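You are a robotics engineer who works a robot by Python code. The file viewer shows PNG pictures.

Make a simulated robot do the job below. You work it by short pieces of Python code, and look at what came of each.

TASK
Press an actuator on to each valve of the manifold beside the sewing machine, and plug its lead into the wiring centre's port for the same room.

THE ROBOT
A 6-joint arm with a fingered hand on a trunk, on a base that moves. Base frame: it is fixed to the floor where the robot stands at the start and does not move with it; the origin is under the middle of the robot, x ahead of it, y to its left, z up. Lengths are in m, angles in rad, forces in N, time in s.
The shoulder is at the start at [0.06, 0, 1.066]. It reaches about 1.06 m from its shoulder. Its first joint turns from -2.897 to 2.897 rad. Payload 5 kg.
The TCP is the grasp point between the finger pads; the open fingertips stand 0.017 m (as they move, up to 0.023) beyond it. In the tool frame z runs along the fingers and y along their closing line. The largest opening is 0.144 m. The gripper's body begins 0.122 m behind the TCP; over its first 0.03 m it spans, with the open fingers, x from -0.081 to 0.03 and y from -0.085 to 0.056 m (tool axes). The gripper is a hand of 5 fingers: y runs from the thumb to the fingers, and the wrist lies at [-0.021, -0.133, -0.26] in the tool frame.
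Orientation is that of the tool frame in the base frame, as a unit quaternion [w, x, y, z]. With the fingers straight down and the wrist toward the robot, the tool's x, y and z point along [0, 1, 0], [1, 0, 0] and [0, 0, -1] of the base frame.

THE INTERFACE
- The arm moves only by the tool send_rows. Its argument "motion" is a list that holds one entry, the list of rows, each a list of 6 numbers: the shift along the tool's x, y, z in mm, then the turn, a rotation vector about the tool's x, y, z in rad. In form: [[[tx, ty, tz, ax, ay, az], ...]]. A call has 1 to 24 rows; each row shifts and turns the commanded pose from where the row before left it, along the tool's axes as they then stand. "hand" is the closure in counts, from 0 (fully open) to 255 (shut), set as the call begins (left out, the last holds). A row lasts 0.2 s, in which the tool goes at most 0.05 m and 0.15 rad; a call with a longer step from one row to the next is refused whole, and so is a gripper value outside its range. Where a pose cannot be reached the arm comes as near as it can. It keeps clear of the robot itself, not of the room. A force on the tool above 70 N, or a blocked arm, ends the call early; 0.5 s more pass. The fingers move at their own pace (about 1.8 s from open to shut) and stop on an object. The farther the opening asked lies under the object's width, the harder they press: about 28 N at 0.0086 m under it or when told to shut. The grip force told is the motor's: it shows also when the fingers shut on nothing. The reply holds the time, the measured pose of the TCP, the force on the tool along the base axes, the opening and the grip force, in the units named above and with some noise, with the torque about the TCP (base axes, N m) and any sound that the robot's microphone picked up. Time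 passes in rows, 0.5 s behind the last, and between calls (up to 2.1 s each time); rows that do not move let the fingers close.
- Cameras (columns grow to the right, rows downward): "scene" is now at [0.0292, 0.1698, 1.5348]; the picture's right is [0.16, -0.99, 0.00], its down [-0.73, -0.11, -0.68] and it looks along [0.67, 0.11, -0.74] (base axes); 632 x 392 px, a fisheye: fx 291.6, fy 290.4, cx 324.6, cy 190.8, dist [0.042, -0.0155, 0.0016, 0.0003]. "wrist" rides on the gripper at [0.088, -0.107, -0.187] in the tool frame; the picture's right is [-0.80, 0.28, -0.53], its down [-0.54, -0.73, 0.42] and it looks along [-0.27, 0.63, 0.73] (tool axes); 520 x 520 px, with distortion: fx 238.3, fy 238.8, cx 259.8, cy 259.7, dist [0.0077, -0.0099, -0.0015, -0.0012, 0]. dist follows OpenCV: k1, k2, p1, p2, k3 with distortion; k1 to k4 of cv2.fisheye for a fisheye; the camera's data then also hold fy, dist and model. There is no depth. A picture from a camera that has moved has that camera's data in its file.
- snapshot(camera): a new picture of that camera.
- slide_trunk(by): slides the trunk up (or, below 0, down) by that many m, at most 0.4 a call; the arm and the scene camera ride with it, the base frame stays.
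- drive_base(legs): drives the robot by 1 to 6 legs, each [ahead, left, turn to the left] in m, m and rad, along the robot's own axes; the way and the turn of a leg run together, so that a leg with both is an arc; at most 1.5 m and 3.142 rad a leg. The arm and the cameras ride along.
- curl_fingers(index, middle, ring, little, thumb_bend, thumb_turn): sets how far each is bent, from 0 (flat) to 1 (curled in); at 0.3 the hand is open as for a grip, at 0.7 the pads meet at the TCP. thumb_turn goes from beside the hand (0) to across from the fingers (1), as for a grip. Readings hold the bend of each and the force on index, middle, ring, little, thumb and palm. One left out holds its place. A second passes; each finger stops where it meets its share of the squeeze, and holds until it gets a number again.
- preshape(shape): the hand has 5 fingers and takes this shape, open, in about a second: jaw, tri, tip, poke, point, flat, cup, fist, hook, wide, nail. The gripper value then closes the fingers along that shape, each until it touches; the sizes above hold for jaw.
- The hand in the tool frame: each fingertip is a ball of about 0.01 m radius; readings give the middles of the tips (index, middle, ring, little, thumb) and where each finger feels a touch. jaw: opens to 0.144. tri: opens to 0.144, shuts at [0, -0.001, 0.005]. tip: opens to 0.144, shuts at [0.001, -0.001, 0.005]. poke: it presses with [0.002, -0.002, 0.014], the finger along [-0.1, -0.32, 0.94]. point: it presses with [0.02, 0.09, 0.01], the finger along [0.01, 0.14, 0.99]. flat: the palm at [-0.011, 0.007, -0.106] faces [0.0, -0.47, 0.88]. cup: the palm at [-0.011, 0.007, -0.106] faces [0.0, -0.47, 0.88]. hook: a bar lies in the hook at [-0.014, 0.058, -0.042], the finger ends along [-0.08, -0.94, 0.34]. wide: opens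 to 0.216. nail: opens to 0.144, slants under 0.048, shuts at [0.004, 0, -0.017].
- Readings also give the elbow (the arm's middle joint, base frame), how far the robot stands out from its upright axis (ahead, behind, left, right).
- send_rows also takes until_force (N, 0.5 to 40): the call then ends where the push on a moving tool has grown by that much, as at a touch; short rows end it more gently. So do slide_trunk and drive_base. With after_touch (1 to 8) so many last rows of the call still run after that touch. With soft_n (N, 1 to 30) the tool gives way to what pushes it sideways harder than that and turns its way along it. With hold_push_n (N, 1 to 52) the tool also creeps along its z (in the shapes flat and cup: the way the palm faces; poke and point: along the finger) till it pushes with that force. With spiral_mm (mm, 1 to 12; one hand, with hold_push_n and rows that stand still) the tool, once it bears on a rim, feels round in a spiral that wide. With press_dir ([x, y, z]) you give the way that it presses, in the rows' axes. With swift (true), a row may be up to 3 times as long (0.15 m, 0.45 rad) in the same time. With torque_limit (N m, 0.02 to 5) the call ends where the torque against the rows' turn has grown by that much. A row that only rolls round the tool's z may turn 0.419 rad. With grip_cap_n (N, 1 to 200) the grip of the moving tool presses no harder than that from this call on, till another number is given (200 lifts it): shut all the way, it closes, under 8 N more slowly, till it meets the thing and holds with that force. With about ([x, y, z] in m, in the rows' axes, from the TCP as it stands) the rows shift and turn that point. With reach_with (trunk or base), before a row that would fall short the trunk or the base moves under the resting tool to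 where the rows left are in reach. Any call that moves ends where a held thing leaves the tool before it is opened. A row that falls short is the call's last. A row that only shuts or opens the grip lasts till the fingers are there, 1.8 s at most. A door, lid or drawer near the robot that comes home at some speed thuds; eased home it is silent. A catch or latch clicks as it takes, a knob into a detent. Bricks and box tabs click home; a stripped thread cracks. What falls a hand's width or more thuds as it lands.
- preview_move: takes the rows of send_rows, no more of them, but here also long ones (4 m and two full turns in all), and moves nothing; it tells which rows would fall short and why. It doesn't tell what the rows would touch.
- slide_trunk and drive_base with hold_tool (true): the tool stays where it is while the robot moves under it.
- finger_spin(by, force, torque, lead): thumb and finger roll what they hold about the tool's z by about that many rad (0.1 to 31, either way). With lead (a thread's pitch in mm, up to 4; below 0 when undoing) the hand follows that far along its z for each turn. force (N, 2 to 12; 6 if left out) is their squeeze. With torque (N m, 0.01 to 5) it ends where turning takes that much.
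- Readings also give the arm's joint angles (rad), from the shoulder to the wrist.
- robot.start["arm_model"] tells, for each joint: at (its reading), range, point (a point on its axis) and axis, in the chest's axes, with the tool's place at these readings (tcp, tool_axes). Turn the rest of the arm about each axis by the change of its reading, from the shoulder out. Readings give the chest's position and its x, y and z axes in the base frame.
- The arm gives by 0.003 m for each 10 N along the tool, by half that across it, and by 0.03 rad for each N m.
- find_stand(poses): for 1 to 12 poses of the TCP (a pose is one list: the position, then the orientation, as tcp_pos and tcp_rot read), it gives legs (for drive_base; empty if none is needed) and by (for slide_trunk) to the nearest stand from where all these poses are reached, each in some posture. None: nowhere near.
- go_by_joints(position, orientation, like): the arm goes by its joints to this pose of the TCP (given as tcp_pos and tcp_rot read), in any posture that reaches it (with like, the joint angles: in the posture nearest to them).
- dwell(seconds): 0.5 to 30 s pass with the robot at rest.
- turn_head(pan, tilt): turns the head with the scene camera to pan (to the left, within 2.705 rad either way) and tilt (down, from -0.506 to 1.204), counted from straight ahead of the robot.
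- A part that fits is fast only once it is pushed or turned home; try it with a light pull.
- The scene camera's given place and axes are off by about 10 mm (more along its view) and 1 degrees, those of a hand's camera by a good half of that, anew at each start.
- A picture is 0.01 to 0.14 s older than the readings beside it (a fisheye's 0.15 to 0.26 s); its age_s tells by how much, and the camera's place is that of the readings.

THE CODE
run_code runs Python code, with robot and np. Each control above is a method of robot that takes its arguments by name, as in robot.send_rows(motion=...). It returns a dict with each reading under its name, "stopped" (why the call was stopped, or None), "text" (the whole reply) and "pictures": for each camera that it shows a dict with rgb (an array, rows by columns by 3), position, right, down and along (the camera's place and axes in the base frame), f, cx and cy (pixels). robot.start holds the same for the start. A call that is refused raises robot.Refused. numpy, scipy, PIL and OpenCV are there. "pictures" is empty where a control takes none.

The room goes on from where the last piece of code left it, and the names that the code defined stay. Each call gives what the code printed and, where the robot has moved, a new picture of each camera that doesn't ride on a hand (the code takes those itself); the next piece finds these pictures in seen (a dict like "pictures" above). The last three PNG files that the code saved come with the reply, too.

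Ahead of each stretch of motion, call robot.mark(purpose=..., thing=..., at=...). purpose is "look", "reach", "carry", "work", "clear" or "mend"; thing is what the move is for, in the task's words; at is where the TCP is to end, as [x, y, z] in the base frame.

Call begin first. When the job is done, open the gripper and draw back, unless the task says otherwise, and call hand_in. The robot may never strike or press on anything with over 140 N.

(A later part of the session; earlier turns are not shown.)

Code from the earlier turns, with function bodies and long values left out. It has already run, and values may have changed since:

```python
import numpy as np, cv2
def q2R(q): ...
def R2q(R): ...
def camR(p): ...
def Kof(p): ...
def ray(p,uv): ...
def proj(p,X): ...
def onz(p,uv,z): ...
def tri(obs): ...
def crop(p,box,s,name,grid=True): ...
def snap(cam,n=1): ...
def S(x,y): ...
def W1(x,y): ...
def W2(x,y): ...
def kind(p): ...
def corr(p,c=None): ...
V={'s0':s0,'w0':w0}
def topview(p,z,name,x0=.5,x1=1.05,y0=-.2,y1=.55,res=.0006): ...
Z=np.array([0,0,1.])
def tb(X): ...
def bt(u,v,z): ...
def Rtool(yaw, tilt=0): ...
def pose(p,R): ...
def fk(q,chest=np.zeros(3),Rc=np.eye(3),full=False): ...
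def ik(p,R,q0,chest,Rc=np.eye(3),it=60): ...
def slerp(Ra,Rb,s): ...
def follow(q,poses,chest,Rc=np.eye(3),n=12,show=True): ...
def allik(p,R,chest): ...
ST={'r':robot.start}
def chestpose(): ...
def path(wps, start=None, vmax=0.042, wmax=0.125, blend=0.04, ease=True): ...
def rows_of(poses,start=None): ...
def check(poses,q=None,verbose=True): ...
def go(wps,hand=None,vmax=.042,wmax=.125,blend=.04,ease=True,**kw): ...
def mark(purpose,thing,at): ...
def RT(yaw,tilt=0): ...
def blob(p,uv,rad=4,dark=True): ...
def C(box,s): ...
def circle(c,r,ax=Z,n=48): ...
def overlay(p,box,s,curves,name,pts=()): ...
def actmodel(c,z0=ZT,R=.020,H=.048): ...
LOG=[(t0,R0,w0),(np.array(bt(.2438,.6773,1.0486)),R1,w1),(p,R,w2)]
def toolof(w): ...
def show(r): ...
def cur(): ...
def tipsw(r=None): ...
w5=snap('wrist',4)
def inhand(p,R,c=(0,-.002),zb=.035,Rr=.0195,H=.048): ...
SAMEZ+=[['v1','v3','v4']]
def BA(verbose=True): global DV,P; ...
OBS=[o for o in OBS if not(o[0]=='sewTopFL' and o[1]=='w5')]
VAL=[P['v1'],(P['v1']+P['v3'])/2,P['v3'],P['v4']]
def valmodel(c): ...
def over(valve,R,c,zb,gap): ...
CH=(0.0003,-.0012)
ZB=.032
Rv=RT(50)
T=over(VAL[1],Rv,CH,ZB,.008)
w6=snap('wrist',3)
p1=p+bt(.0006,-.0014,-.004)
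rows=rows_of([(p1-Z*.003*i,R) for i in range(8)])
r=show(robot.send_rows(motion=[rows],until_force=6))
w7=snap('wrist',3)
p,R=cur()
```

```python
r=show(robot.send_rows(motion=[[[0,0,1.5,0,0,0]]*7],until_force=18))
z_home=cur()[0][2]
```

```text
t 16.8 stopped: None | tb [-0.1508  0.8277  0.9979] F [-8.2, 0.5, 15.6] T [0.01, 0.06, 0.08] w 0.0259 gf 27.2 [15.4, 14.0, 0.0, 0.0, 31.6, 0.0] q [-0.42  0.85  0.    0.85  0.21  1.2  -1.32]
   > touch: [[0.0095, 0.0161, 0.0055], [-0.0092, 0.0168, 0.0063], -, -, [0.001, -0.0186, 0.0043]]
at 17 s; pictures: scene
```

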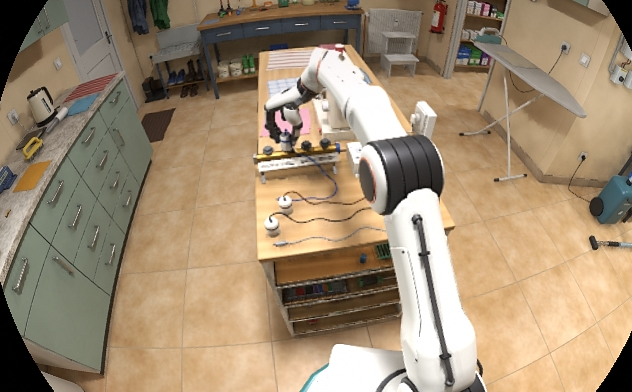

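```python
r=show(robot.send_rows(motion=[[[0,0,-4.5,0,0,0]]*2+[[0,0,-2.3,0,0,0]]*2+[[0]*6]*2]))
print(cur()[0][2]-z_home)
```

```text
t 18.1 stopped: None | tb [-0.1518  0.8282  0.9992] F [-3.8, 1.6, -4.7] T [0.14, 0.0, 0.05] w 0.0258 gf 28.0 [14.6, 14.3, 0.1, 0.1, 27.3, 0.1] q [-0.42  0.85  0.    0.85  0.2   1.21 -1.32]
   > mean force: [-4.97, 1.62, -4.45]
   > touch: [[0.0103, 0.0161, 0.0057], [-0.0088, 0.0175, 0.0068], -, -, [0.0013, -0.0189, 0.004]]
0.0012689384295563322
at 18 s; pictures: scene
```

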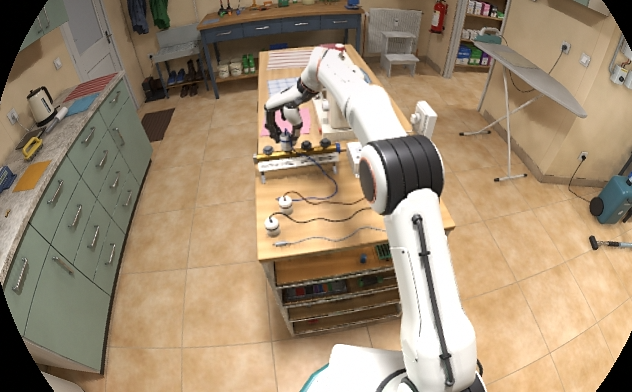

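```python
p,R=cur()
mark('clear','actuator with the blue lead',p+Z*.07)
r=show(robot.send_rows(motion=[[[0]*6]],hand=155))
A=P['brownTop'].copy()
mark('reach','actuator with the brown lead',np.r_[A[:2],.897])
p,R=cur()
wps=[(p+Z*.085,R),(bt(-.172,.70,1.07),RT(28)),(np.r_[A[:2],1.0],RT(20)),(np.r_[A[:2],.955],RT(20))]
check(path(wps))
r=go(wps)
w8=snap('wrist',3); s8=snap('scene',4); ZT=.864
overlay(w8,(0,0,520,520),2,actmodel(A,ZT,.0195),'w.png',VAL); overlay(w8,(180,260,300,380),7,actmodel(A,ZT,.0195),'w2.png',[A]); crop(s8,(240,100,470,270),5,'a.png')
```

```text
t 20.1 stopped: None | tb [-0.1519  0.8284  0.9987] F [-0.2, 1.0, 0.2] T [0.0, -0.01, 0.01] w 0.0576 gf 0.0 [0.1, 0.0, 0.0, 0.1, 0.0, 0.0] q [-0.42  0.85  0.    0.84  0.2   1.21 -1.32]
   > mean force: [-1.2, -0.17, -0.31]
rows 10 ik err 0.0002 jump 0.36 [-0.61  0.24  0.    1.89  0.03  0.43 -0.31]
t 22.8 stopped: None | tb [-0.1764  0.6526  0.9584] F [-0.4, 0.0, -0.3] T [-0.01, 0.0, -0.03] w 0.0573 gf 0.0 [0.0, 0.0, 0.0, 0.1, 0.0, 0.0] q [-0.61  0.25  0.    1.87  0.01  0.44 -0.28]
   err mm [1.7 1.6 3.4] rad [ 0.    -0.002 -0.005]
at 23 s; pictures: scene, w.png, w2.png, a.png
```

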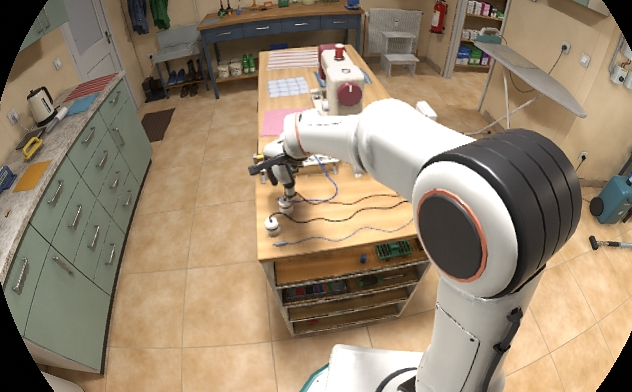

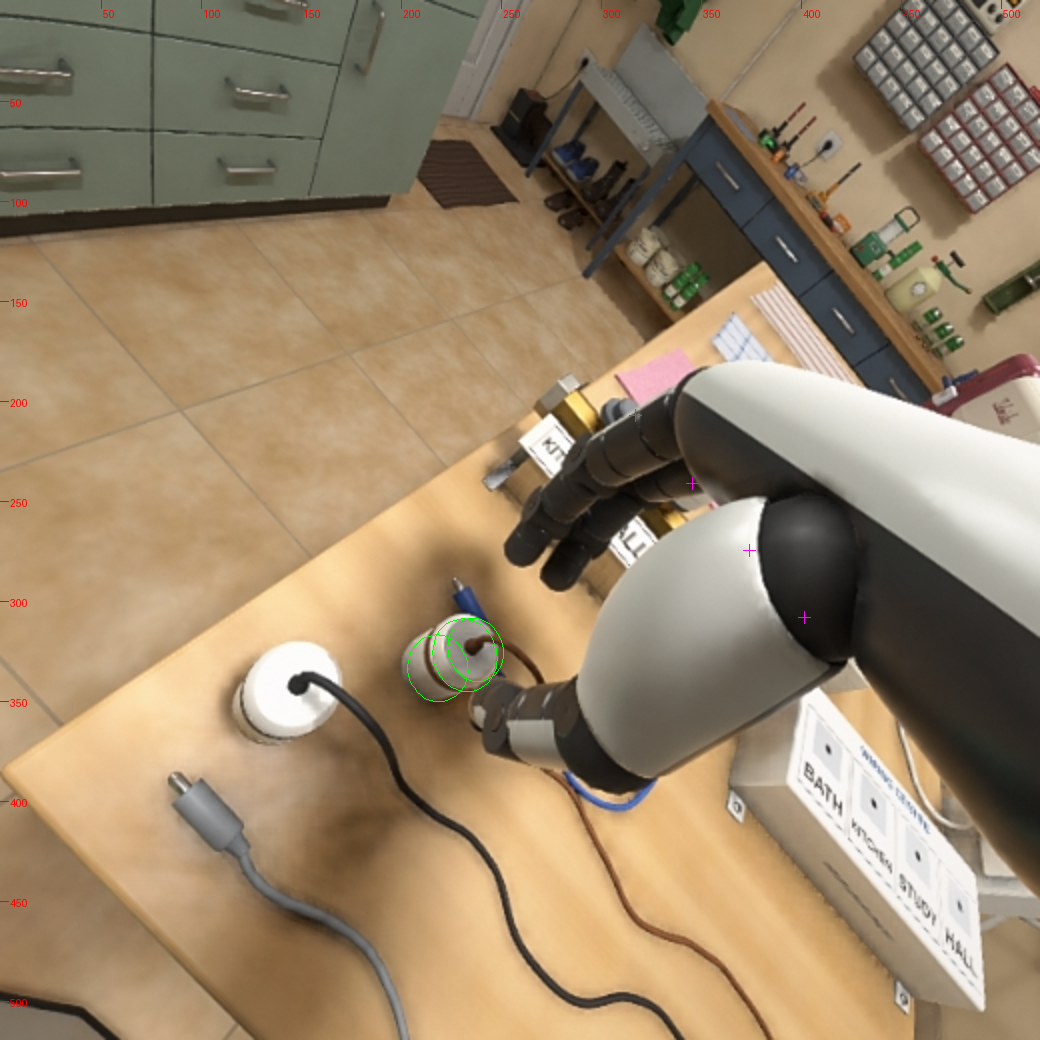

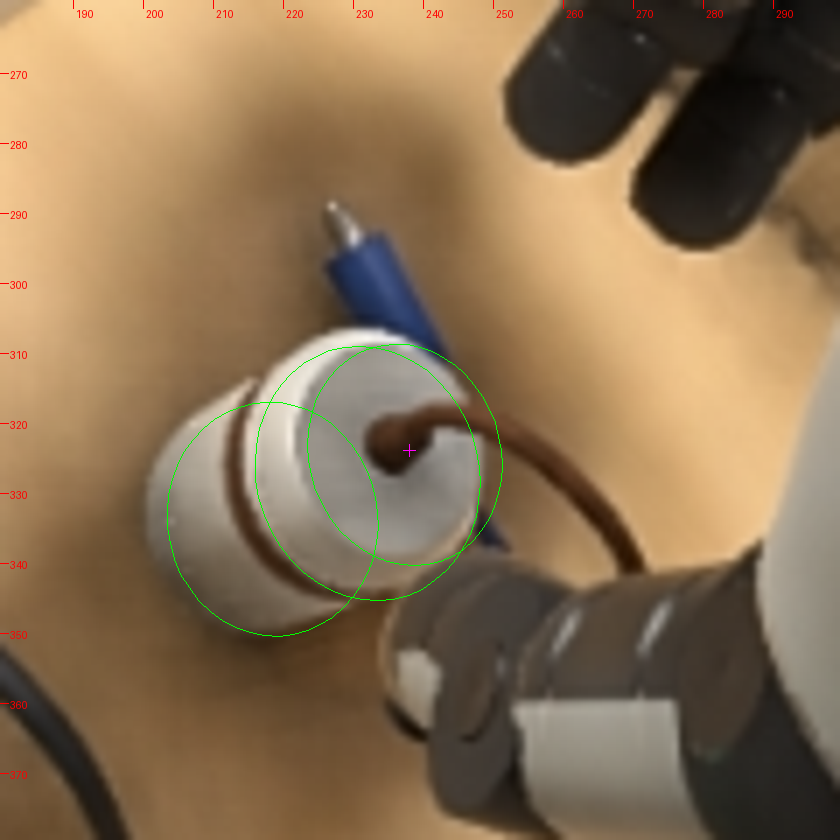

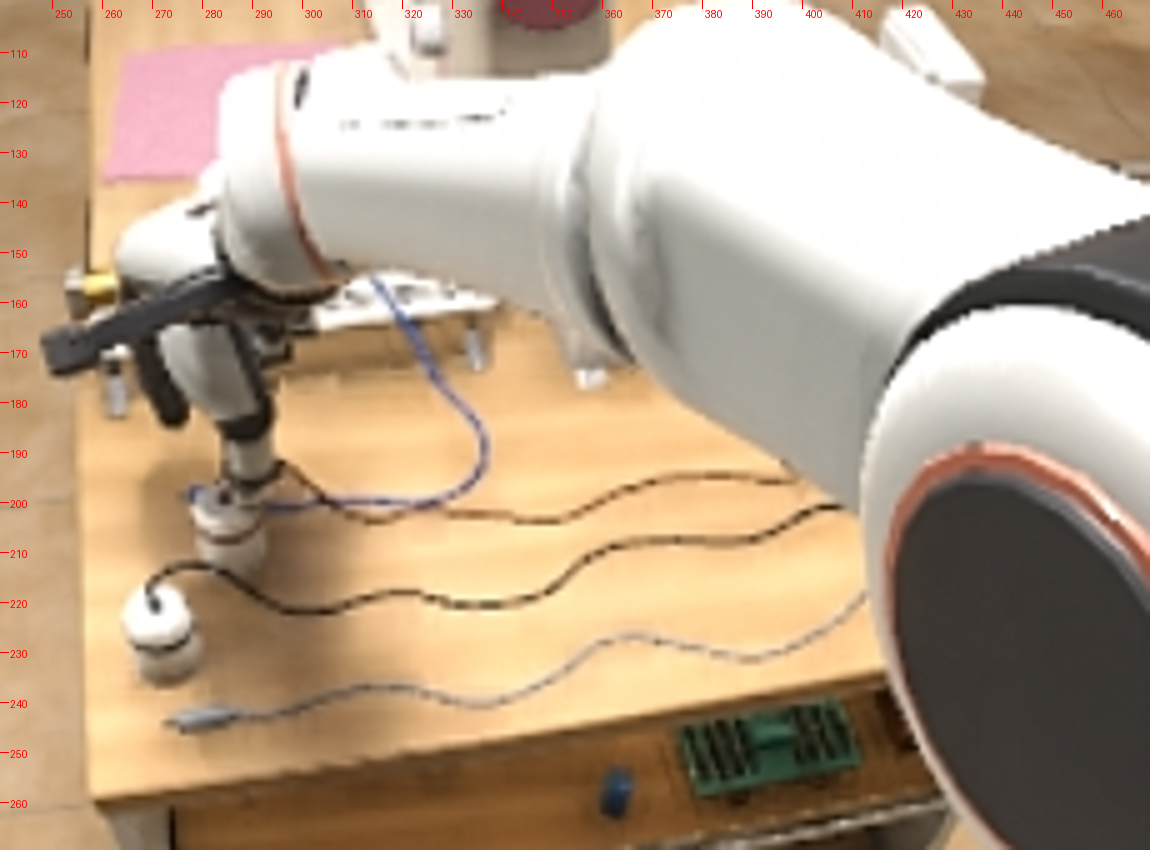

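```python
V['w8']=w8
for n,uv in zip(SAMEZ[0],[(414,374.5),(436.5,401),(458.5,427.5),(479.5,452.5)]):
    b_=blob(w8,uv,5); print(n,(b_-proj(corr(w8),P[n])).round(1)); OBS.append((n,'w8',tuple(b_),.35))
a=C((180,260),7)
OBS+=[('brownTop','w8',a(393,443),.7),('blackTop','w8',(148,341.5),.8),('blackTop','s0',S(182,606),.7),('tab','w8',(368,402),.8),('tabR','w8',(451,498),.9),('cornerL','w8',(0.5,387),1.5),('cornerL','s0',S(108,838),.8)]
SAMEZ[2].append('blackTop'); SAMEZ.append(['cornerL','tablecorner'])
BA()
```

```text
pBATH [-1.8 -0.9]
pKIT [-1.9 -1. ]
pSTUDY [-1.8 -1. ]
pHALL [-1.7 -1. ]
cost 13.4 279
{'scene': array([-0.001 , -0.0063, -0.0064,  0.0006, -0.0154, -0.001 ]), 'wrist': array([-0.0025,  0.0031,  0.0082,  0.0011,  0.0029, -0.0007])} [0.0045 0.0033 0.0023 0.0041 0.0052 0.0032 0.0009 0.0009 0.0016 0.0032
 0.0026 0.0022]
blackRear [0.2026 0.6175 0.8602] [3.8 1.7 6.4]
blackTip [0.2407 0.6155 0.8671] [1.2 1.3 2.4]
blackTop [-0.2221  0.5777  0.912 ] [1.3 1.2 1.9]
blueTop [0.257 0.712 0.912] [1.2 1.2 1.9]
boxBL [0.059  0.8741 0.9134] [2.3 1.7 2.5]
boxBR [0.3072 0.873  0.9134] [2.4 1.7 2.5]
boxFL [0.0592 0.7657 0.9134] [1.8 1.4 2.5]
boxFR [0.3068 0.7659 0.9134] [1.8 1.6 2.5]
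brownTip [0.2817 0.6504 0.8671] [1.6 1.5 2.4]
brownTop [-0.1766  0.6503  0.9119] [1.3 1.  1.9]
cornerL [-0.2691  0.4943  0.8597] [1.5 1.6 2.3]
greyTop [0.2309 0.5315 0.912 ] [1.1 1.2 1.9]
pBATH [0.0931 0.8235 0.9164] [1.4 1.  1.9]
pHALL [0.2724 0.8231 0.9166] [1.3 1.2 1.9]
pKIT [0.153  0.8234 0.9164] [1.3 1.  1.9]
pSTUDY [0.2128 0.8232 0.9165] [1.3 1.1 1.9]
pink [-0.0554  1.0254  0.8635] [5.8 4.7 5.9]
sewTopFL [-0.0126  0.9618  0.9041] [6.1 4.7 6.4]
stripFR [0.0127 0.7825 0.9152] [1.8 1.1 2.7]
tab [0.0726 0.7569 0.864 ] [1.3 1.  2.1]
tabR [0.2921 0.7565 0.864 ] [1.3 1.4 2.1]
tablecorner [0.3157 0.4965 0.8597] [1.1 1.5 2.3]
v1 [-0.2124  0.8287  0.9691] [1.9 1.8 2.6]
v3 [-0.0871  0.8294  0.9691] [2.  1.1 2.6]
v4 [-0.0252  0.8277  0.9691] [2.  1.  2.5]
{'s0': array([-0. , -0.1, -0. ,  0. , -0.4, -0. ]), 'w0': array([ 0. ,  0.2, -0.1, -0.2,  0. , -0. ]), 'w1': array([ 0.1, -0.1, -0.1, -0.1,  0.3,  0.3]), 'w2': array([ 0.4, -0.3,  0.2,  0.8,  0.3, -0.3]), 'w3': array([-0.8,  0.5, -0.3, -0.2, -0.6, -0.4]), 'w4': array([-0. , -0. ,  0.3, -0.1,  0. ,  0. ]), 'w5': array([-0.1, -0.5,  0.3,  0.5,  0. ,  0.3]), 'w8': array([ 0.9,  0.3, -0.3, -0.4,  0.9, -0.1])}
[]
at 23 s; pictures: none, as the robot has not moved
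```

```python
def adopt(v):
    # take the fitted pose of wrist view v as the present tool pose
    ST['w']=corr(V[v],DV[v])
adopt('w8'); A=P['brownTop'].copy(); ZT=.863
Rg=RT(20); G=np.r_[A[:2],.8955]-Rg@np.array([CH[0],CH[1],0])
r=go([(G+Z*.03,Rg),(G,Rg)],vmax=.028,blend=.015)
r=show(robot.send_rows(motion=[[[0]*6]],hand=255))
w9=snap('wrist',3); p,R=cur()
overlay(w9,(190,230,320,380),6,inhand(p,R,CH,ZB),'w2.png',list(tipsw()))
```

```text
t 24.2 stopped: None | tb [-0.1761  0.6506  0.8941] F [0.4, 0.4, -0.1] T [-0.02, -0.01, 0.01] w 0.0573 gf 0.2 [0.1, 0.0, 0.1, 0.0, 0.0, 0.1] q [-0.62  0.33  0.    1.94  0.11  0.27 -0.3 ]
   err mm [-0.7 -0.9 -1.4] rad [-0.001 -0.004 -0.007]
t 26.1 stopped: None | tb [-0.1764  0.6505  0.8942] F [0.1, 0.5, 0.6] T [0.02, -0.01, -0.03] w 0.0294 gf 27.7 [14.2, 10.3, 0.0, 0.1, 25.9, 0.1] q [-0.62  0.33  0.    1.94  0.11  0.27 -0.3 ]
   > mean force: [-0.01, -0.04, 0.14]
   > touch: [[0.0084, 0.0169, 0.0051], [-0.0101, 0.0149, 0.005], -, -, [-0.0009, -0.0196, 0.0046]]
at 26 s; pictures: scene, w2.png
```

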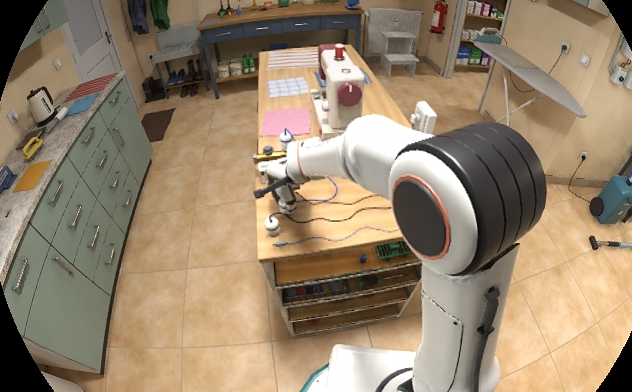

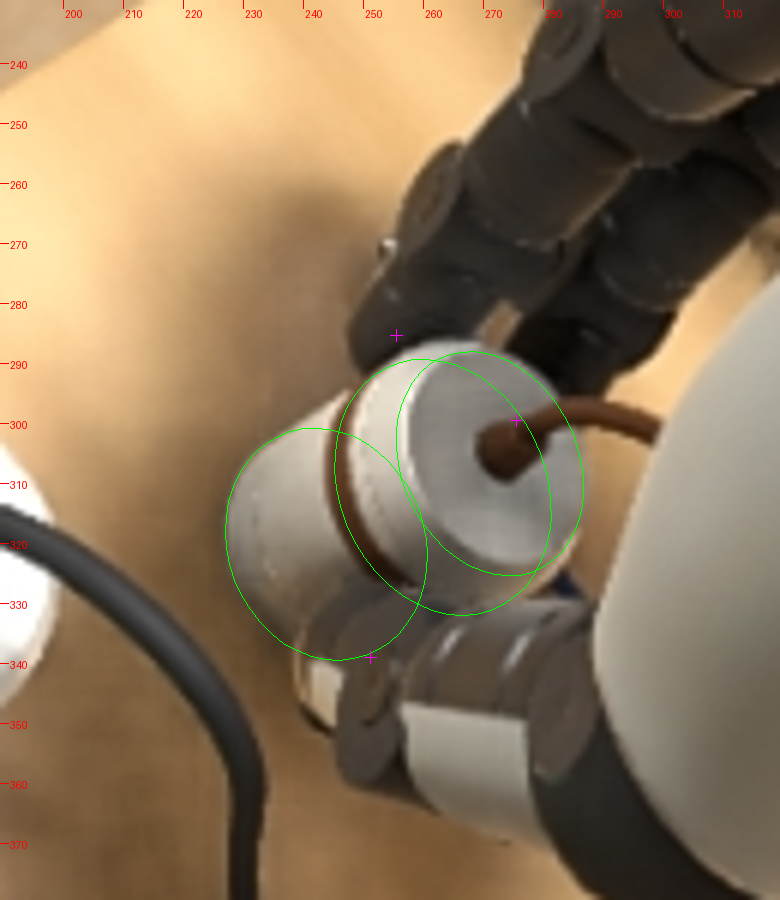

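```python
VAL=[P['v1'],(P['v1']+P['v3'])/2,P['v3'],P['v4']]
Rv=RT(-20); T=over(VAL[3],Rv,CH,ZB,.016)
p,R=cur()
wps=[(p+bt(.005,-.005,.08),RT(20)),(bt(-.03,.66,1.04),RT(0)),(bt(-.005,.76,1.06),RT(-15)),(T+Z*.03,Rv),(T,Rv)]
check(path(wps,vmax=.035))
mark('carry','actuator with the brown lead to the STUDY valve',T-Z*.022)
r=go(wps,vmax=.035)
w10=snap('wrist',3); s10=snap('scene',4); p,R=cur()
overlay(w10,(0,0,520,520),2,sum([valmodel(v) for v in VAL],[])+inhand(p,R,CH,ZB),'w.png',[P[n] for n in SAMEZ[0]]);overlay(w10,(130,230,310,380),6,sum([valmodel(v) for v in VAL],[])+inhand(p,R,CH,ZB),'w2.png'); crop(s10,(240,100,470,270),5,'a.png')
```

```text
rows 14 ik err 0.0000 jump 0.15 [-0.45  0.61  0.    1.19 -0.63  0.91  0.41]
t 29.5 stopped: None | tb [-0.0237  0.8295  1.0162] F [0.2, -0.5, -1.2] T [0.05, -0.02, 0.0] w 0.0286 gf 27.9 [14.5, 12.5, 0.0, 0.0, 26.0, 0.0] q [-0.45  0.61  0.    1.19 -0.62  0.92  0.4 ]
   > touch: [[0.0087, 0.0167, 0.0048], [-0.0086, 0.0154, 0.0045], -, -, [-0.0014, -0.0198, 0.0043]]
   err mm [ 1.1 -0.5 -0.9] rad [-0.     0.004  0.005]
at 30 s; pictures: scene, w.png, w2.png, a.png
```

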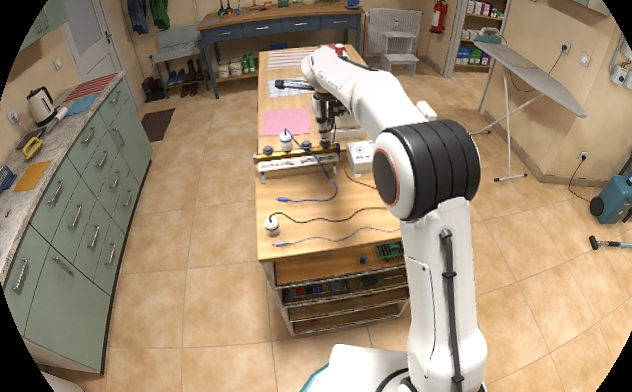

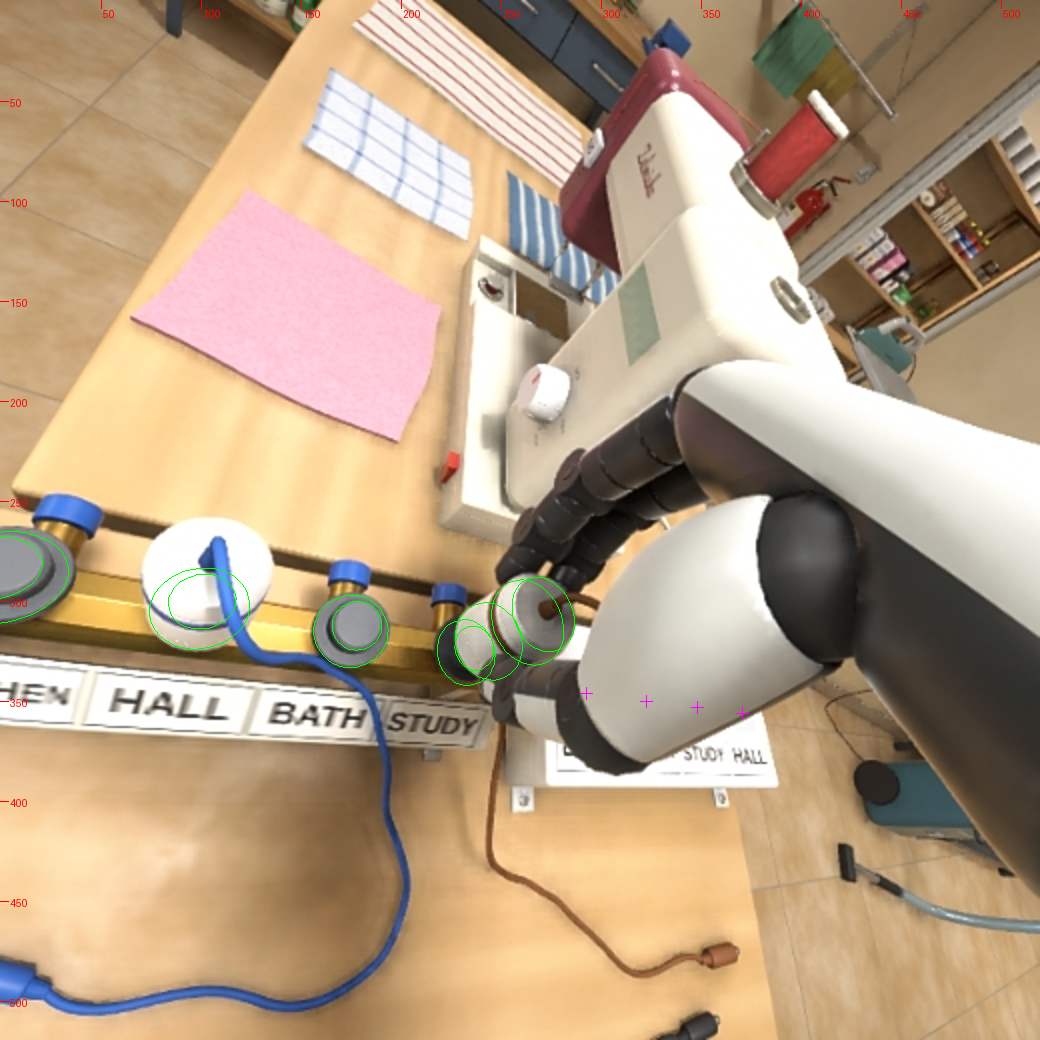

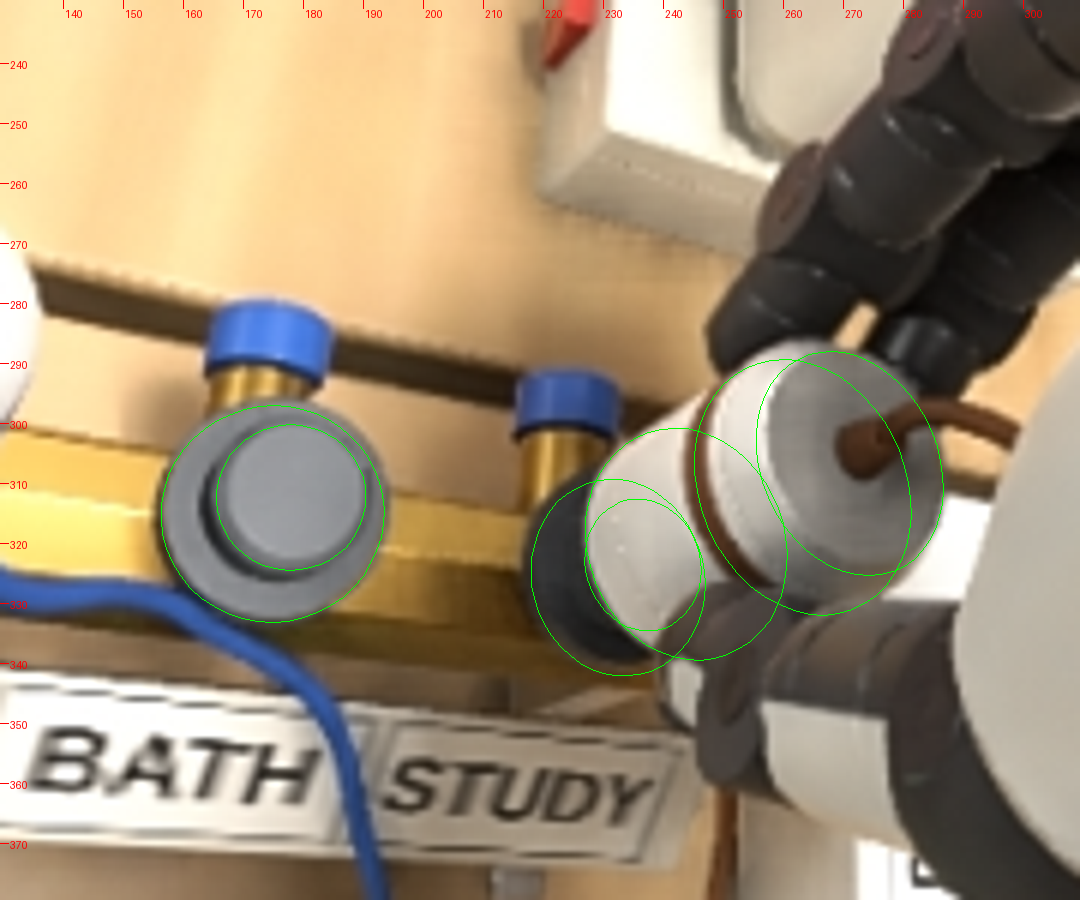

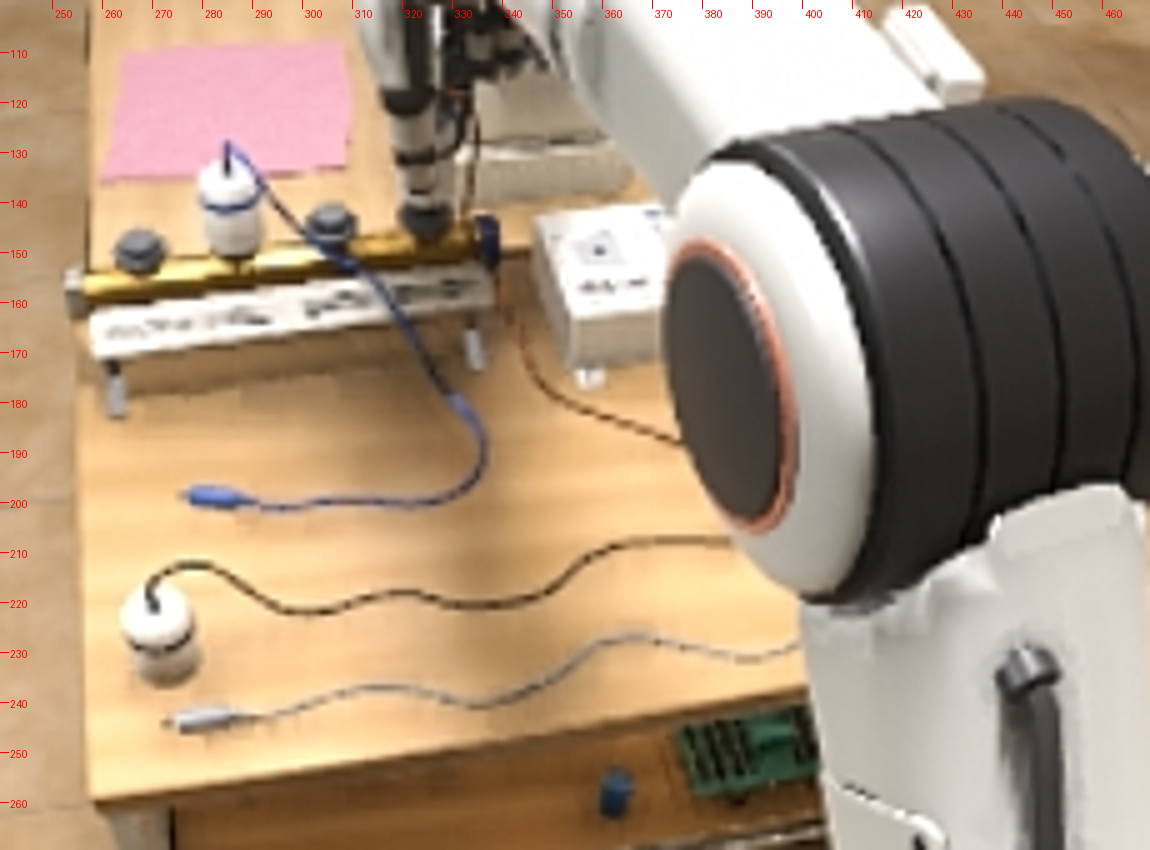

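```python
p,R=cur()
mark('work','press the brown actuator on to the STUDY valve',bt(-.0251,.8294,.997))
p1=bt(-.0251,.8294,p[2]-.005)
rows=rows_of([(p1-Z*.004*i,Rv) for i in range(3)]+[(p1-Z*(.008+.0025*i),Rv) for i in range(1,9)])
r=show(robot.send_rows(motion=[rows],until_force=15)); print(r['fingertips'])
z_home=cur()[0][2]
```

```text
t 32.3 stopped: stopped in row 11: the force on the tool changed by as much as was asked; the commanded pose now lies on the row's line, as far along as the tool got | tb [-0.0263  0.8306  0.996 ] F [-0.6, -1.7, 2.9] T [0.02, -0.01, -0.05] w 0.0286 gf 28.2 [14.4, 14.3, 0.0, 0.0, 27.2, 0.1] q [-0.46  0.62  0.    1.22 -0.64  0.86  0.46]
   > touch: [[0.0096, 0.0158, 0.0048], [-0.0102, 0.0145, 0.005], -, -, [-0.0021, -0.0206, 0.0035]]
   > heard: snap
   > stopped in row 11: the force on the tool changed by as much as was asked; the commanded pose now lies on the row's line, as far along as the tool got
[[0.012, 0.023, 0.0052], [-0.0129, 0.0212, 0.0056], [-0.0366, -0.0061, -0.0927], [-0.0524, -0.007, -0.1002], [-0.0007, -0.0287, 0.004]]
at 32 s; pictures: scene
```

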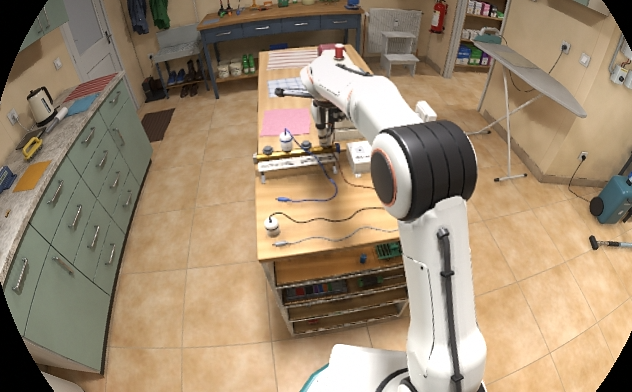

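```python
r=show(robot.send_rows(motion=[[[0,0,-2.6,0,0,0]]*2+[[0]*6]*2])); print(cur()[0][2]-z_home)
# where does the blue lead pass the BATH valve?
from scipy.interpolate import splprep,splev
def curve_pts(uv,n=200):
    uv=np.array(uv,float); tck,_=splprep(uv.T,s=0,k=min(3,len(uv)-1)); return np.array(splev(np.linspace(0,1,n),tck)).T
def lead3d(pa,uva,pb,uvb):
    qa_,qb=corr(pa),corr(pb); db=ray(qb,curve_pts(uvb)); out=[]
    for uv in uva:
        da=ray(qa_,uv); n=np.cross(da,db); n/=np.linalg.norm(n,axis=1,keepdims=True); dist=np.abs(n@(qb['position']-qa_['position'])); j=dist.argmin()
        X,e=tri([(qa_,uv),(qb,curve_pts(uvb)[j])]); out.append(X); print(tb(X),round(dist[j]*1000,1))
    return np.array(out)
c5=C((240,100),5)
L=lead3d(w10,[(110,275),(115,303),(131,327),(150,329),(167,336),(181,346),(190,370),(193,400),(203,440),(185,482)],s10,[c5(228,145),c5(250,175),c5(285,212),c5(320,246),c5(360,272),c5(400,320),c5(435,375),c5(470,415),c5(484,455),c5(455,493),c5(400,503)])
```

```text
t 33.2 stopped: None | tb [-0.0264  0.8303  0.9964] F [1.4, -1.4, -8.4] T [0.03, -0.11, -0.05] w 0.0286 gf 27.8 [14.5, 13.5, 0.0, 0.1, 24.3, 0.0] q [-0.46  0.62  0.    1.23 -0.64  0.87  0.46]
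   > mean force: [3.12, -0.57, -7.42]
   > touch: [[0.0089, 0.0163, 0.0054], [-0.0097, 0.0146, 0.0051], -, -, [-0.0023, -0.0198, 0.0039]]
0.0004682151533514922
[-0.1469  0.8251  1.0353] 0.2
[-0.1398  0.8107  1.0284] 0.2
[-0.1264  0.8014  1.0114] 0.2
[-0.1094  0.8091  0.9779] 0.2
[-0.0894  0.8107  0.9509] 0.2
[-0.0711  0.8056  0.9357] 0.4
[-0.047  0.787  0.9  ] 0.0
[-0.0352  0.7572  0.8883] 0.0
[-0.0127  0.7171  0.8725] 0.6
[-0.0718  0.7129  0.9989] 0.0
at 33 s; pictures: scene
```

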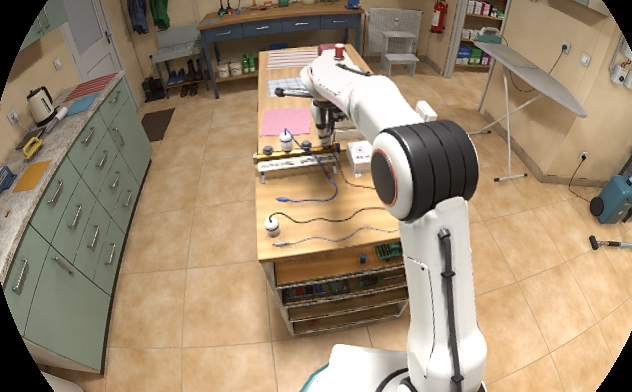

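```python
A=P['blackTop'].copy(); p,R=cur()
for yw in(20,30,40,50):
    wps=[(p+Z*.085,R),(bt(-.15,.66,1.07),RT(yw-15)),(np.r_[A[:2],1.0],RT(yw)),(np.r_[A[:2],.955],RT(yw))]
    q_=check(path(wps)); check(path([(np.r_[A[:2],.896],RT(yw))],start=wps[-1],vmax=.025),q_)
```

```text
rows 13 ik err 0.0000 jump 0.16 [-0.76  0.11  0.    2.06 -0.21  0.38  0.07]
rows 4 ik err 0.0002 jump 0.06 [-0.76  0.2   0.    2.11 -0.26  0.22  0.2 ]
rows 13 ik err 0.0001 jump 0.17 [-0.7   0.12  0.    2.04  0.19  0.41 -0.5 ]
rows 4 ik err 0.0001 jump 0.08 [-0.7   0.21  0.    2.09  0.41  0.25 -0.66]
rows 14 ik err 0.0000 jump 0.17 [-0.66  0.14  0.    2.01  0.44  0.5  -0.97]
rows 4 ik err 0.0000 jump 0.09 [-0.66  0.24  0.    2.06  0.7   0.37 -1.17]
rows 16 ik err 0.0000 jump 0.17 [-0.62  0.18  0.    1.97  0.54  0.64 -1.29]
rows 4 ik err 0.0000 jump 0.07 [-0.62  0.27  0.    2.02  0.76  0.53 -1.47]
at 33 s; pictures: none, as the robot has not moved
```

```python
p,R=cur()
mark('clear','actuator with the brown lead',p+Z*.07)
r=show(robot.send_rows(motion=[[[0]*6]],hand=155))
mark('reach','actuator with the black lead',np.r_[A[:2],.897])
p,R=cur(); Rg=RT(40)
wps=[(p+Z*.09,R),(bt(-.15,.66,1.07),RT(25)),(np.r_[A[:2],1.0],Rg),(np.r_[A[:2],.955],Rg)]
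r=go(wps)
w11=snap('wrist',3); s11=snap('scene',4)
overlay(w11,(0,0,520,520),2,actmodel(A,ZT,.0195),'w.png',VAL); overlay(w11,(160,260,300,420),6,actmodel(A,ZT,.0195),'w2.png',[A]); crop(s11,(240,100,470,270),5,'a.png')
```

```text
t 35.8 stopped: None | tb [-0.026   0.8307  0.996 ] F [0.3, -0.7, -0.5] T [0.01, -0.03, 0.02] w 0.0562 gf 0.1 [0.0, 0.0, 0.0, 0.0, 0.1, 0.0] q [-0.46  0.62  0.    1.22 -0.64  0.86  0.46]
   > mean force: [-0.22, -0.14, -0.59]
t 39.0 stopped: None | tb [-0.2224  0.576   0.9613] F [-0.4, -0.4, 0.4] T [0.03, 0.02, 0.0] w 0.0561 gf 0.2 [0.0, 0.0, 0.1, 0.1, 0.0, 0.1] q [-0.66  0.13  0.    2.01  0.42  0.51 -0.94]
   err mm [-1.7 -0.3  6.3] rad [ 0.001  0.    -0.004]
at 39 s; pictures: scene, w.png, w2.png, a.png
```

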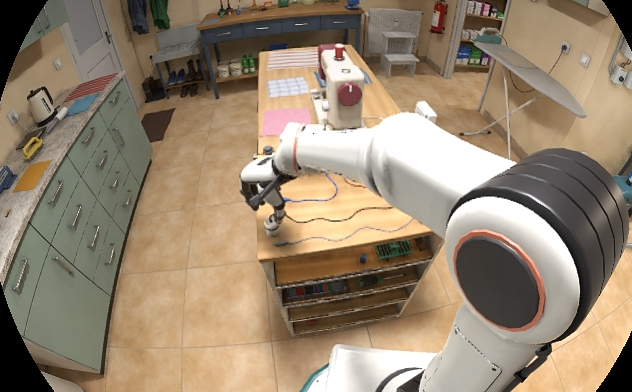

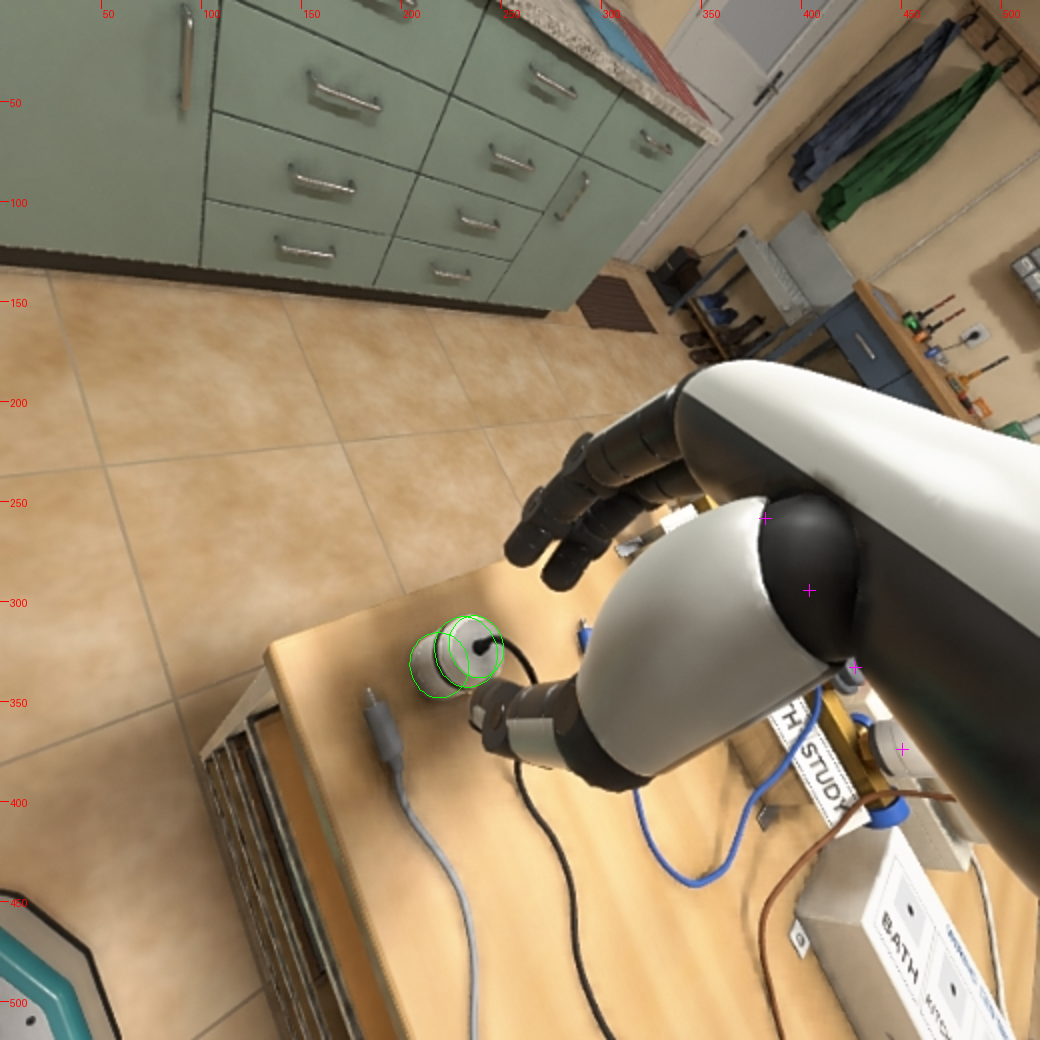

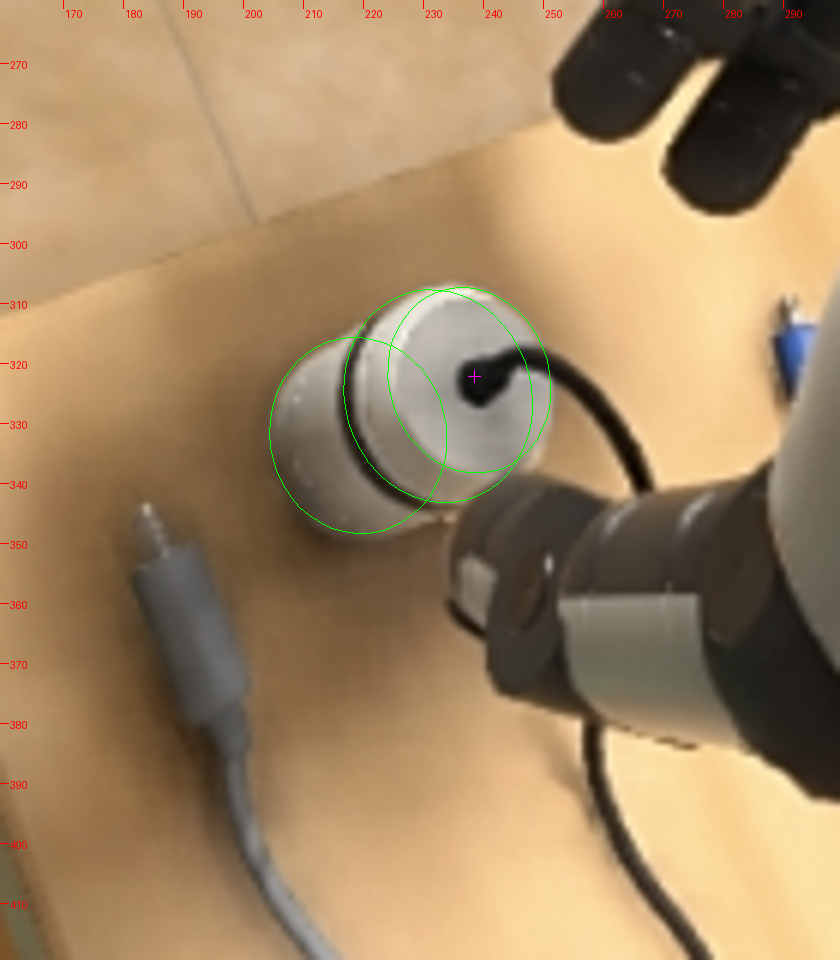

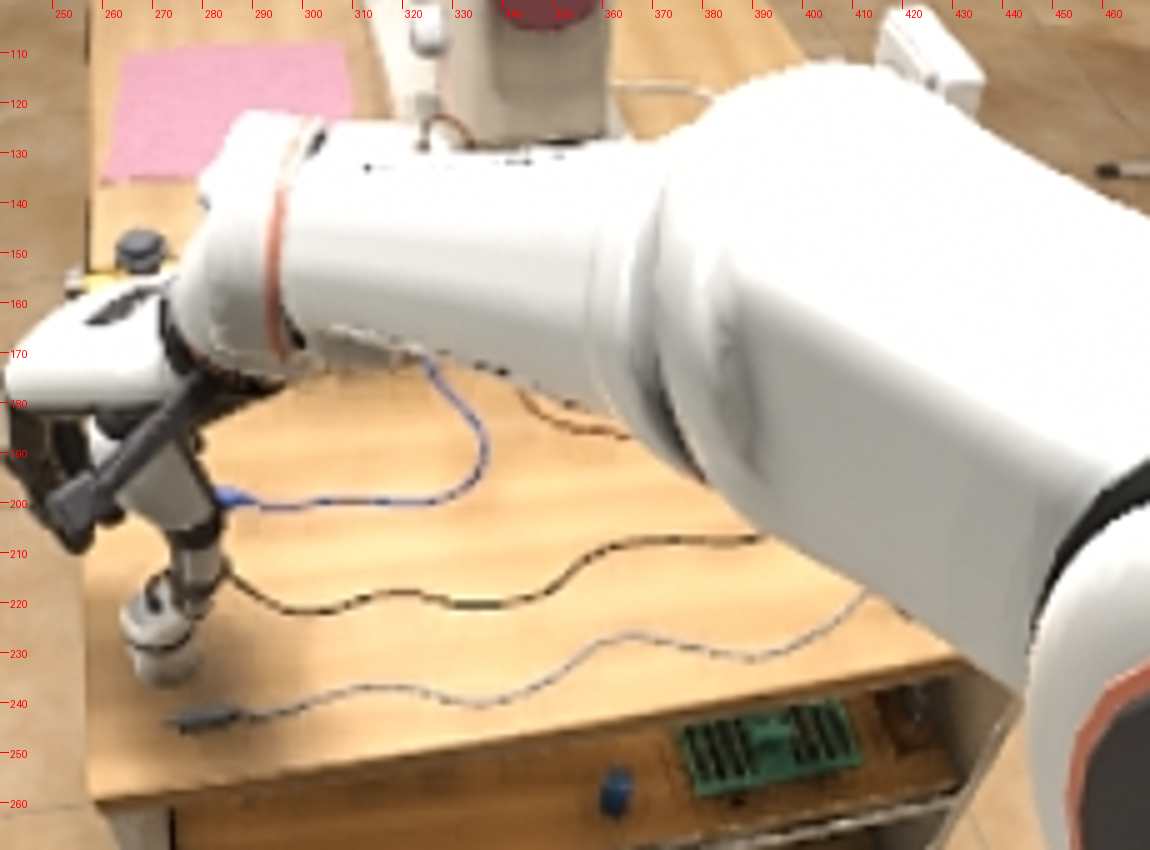

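```python
G=np.r_[A[:2],.8965]-Rg@np.array([CH[0],CH[1],0])+bt(.0004,0,0)
r=go([(G+Z*.03,Rg),(G,Rg)],vmax=.028,blend=.015)
r=show(robot.send_rows(motion=[[[0]*6]],hand=255))
w12=snap('wrist',3); p,R=cur()
overlay(w12,(190,230,320,380),6,inhand(p,R,CH,ZB),'w2.png',list(tipsw()))
```

```text
t 40.3 stopped: None | tb [-0.2209  0.5803  0.8959] F [0.4, -0.6, 0.8] T [0.04, -0.03, -0.01] w 0.0561 gf 0.0 [0.1, 0.0, 0.1, 0.1, 0.0, 0.0] q [-0.65  0.24  0.    2.05  0.7   0.38 -1.18]
   err mm [ 1.9 -0.8 -0.6] rad [-0.002  0.001  0.006]
t 41.8 stopped: None | tb [-0.2212  0.5803  0.8955] F [-0.2, 0.8, -0.4] T [-0.03, 0.01, 0.02] w 0.0298 gf 27.9 [9.5, 8.6, 0.1, 0.0, 18.7, 0.0] q [-0.65  0.25  0.    2.05  0.7   0.38 -1.18]
   > mean force: [-0.11, 0.02, 0.29]
   > touch: [[0.0104, 0.017, 0.0052], [-0.0099, 0.0162, 0.0052], -, -, [-0.0002, -0.0187, 0.0039]]
at 42 s; pictures: scene, w2.png
```

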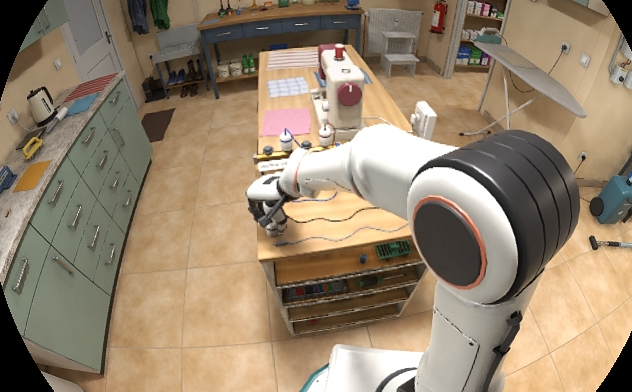

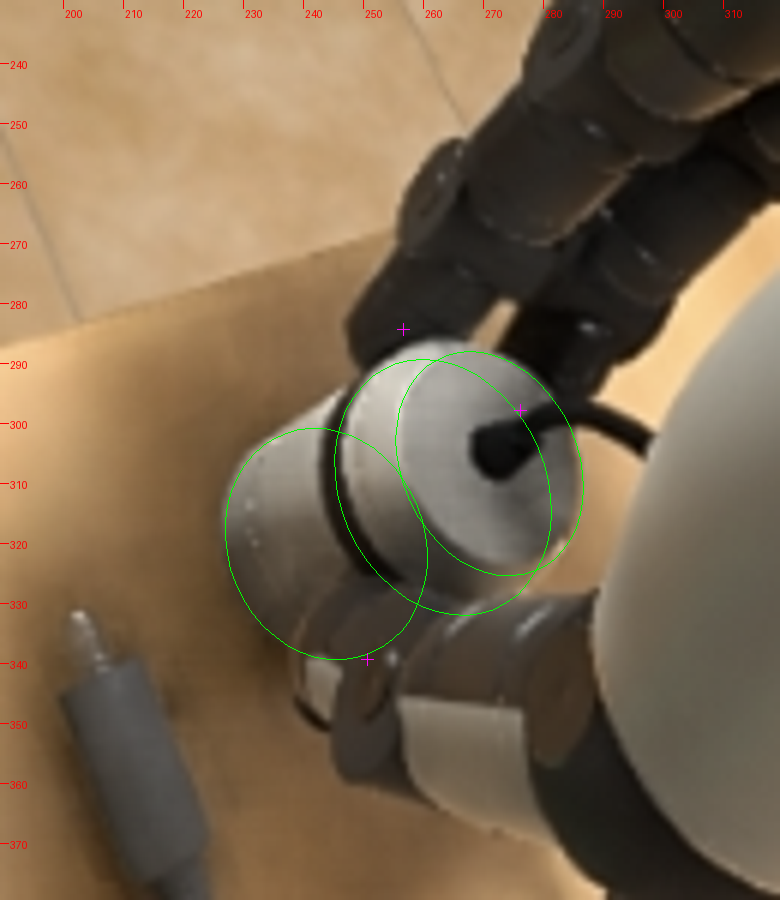

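```python
Rv=RT(-5); CH=(0.0003,-.0005); T=over(VAL[2],Rv,CH,ZB,.018)
p,R=cur()
wps=[(p+bt(.01,.003,.045),RT(40)),(bt(-.10,.63,1.02),RT(20)),(bt(-.075,.76,1.07),RT(0)),(T+Z*.04,Rv),(T,Rv)]
check(path(wps,vmax=.035))
mark('carry','actuator with the black lead to the BATH valve',T-Z*.023)
r=go(wps,vmax=.035)
w13=snap('wrist',3); s13_=snap('scene',4); p,R=cur()
overlay(w13,(0,0,520,520),2,sum([valmodel(v) for v in VAL],[])+inhand(p,R,CH,ZB),'w.png',[P[n] for n in SAMEZ[0]]);overlay(w13,(80,220,310,380),5.5,sum([valmodel(v) for v in VAL],[])+inhand(p,R,CH,ZB),'w2.png'); crop(s13_,(240,100,470,270),5,'a.png')
```

```text
rows 14 ik err 0.0000 jump 0.16 [-0.49  0.61  0.    1.18 -0.43  0.85  0.13]
t 45.0 stopped: None | tb [-0.0854  0.8294  1.0174] F [0.5, -0.7, -1.9] T [0.0, -0.01, -0.01] w 0.0281 gf 28.0 [13.9, 12.3, 0.0, 0.0, 26.2, 0.1] q [-0.49  0.61  0.    1.18 -0.43  0.84  0.13]
   > touch: [[0.0097, 0.0167, 0.0057], [-0.01, 0.0157, 0.0051], -, -, [-0.0005, -0.0188, 0.0034]]
   err mm [-0.  -1.5 -1.7] rad [-0.     0.003  0.   ]
at 45 s; pictures: scene, w.png, w2.png, a.png
```

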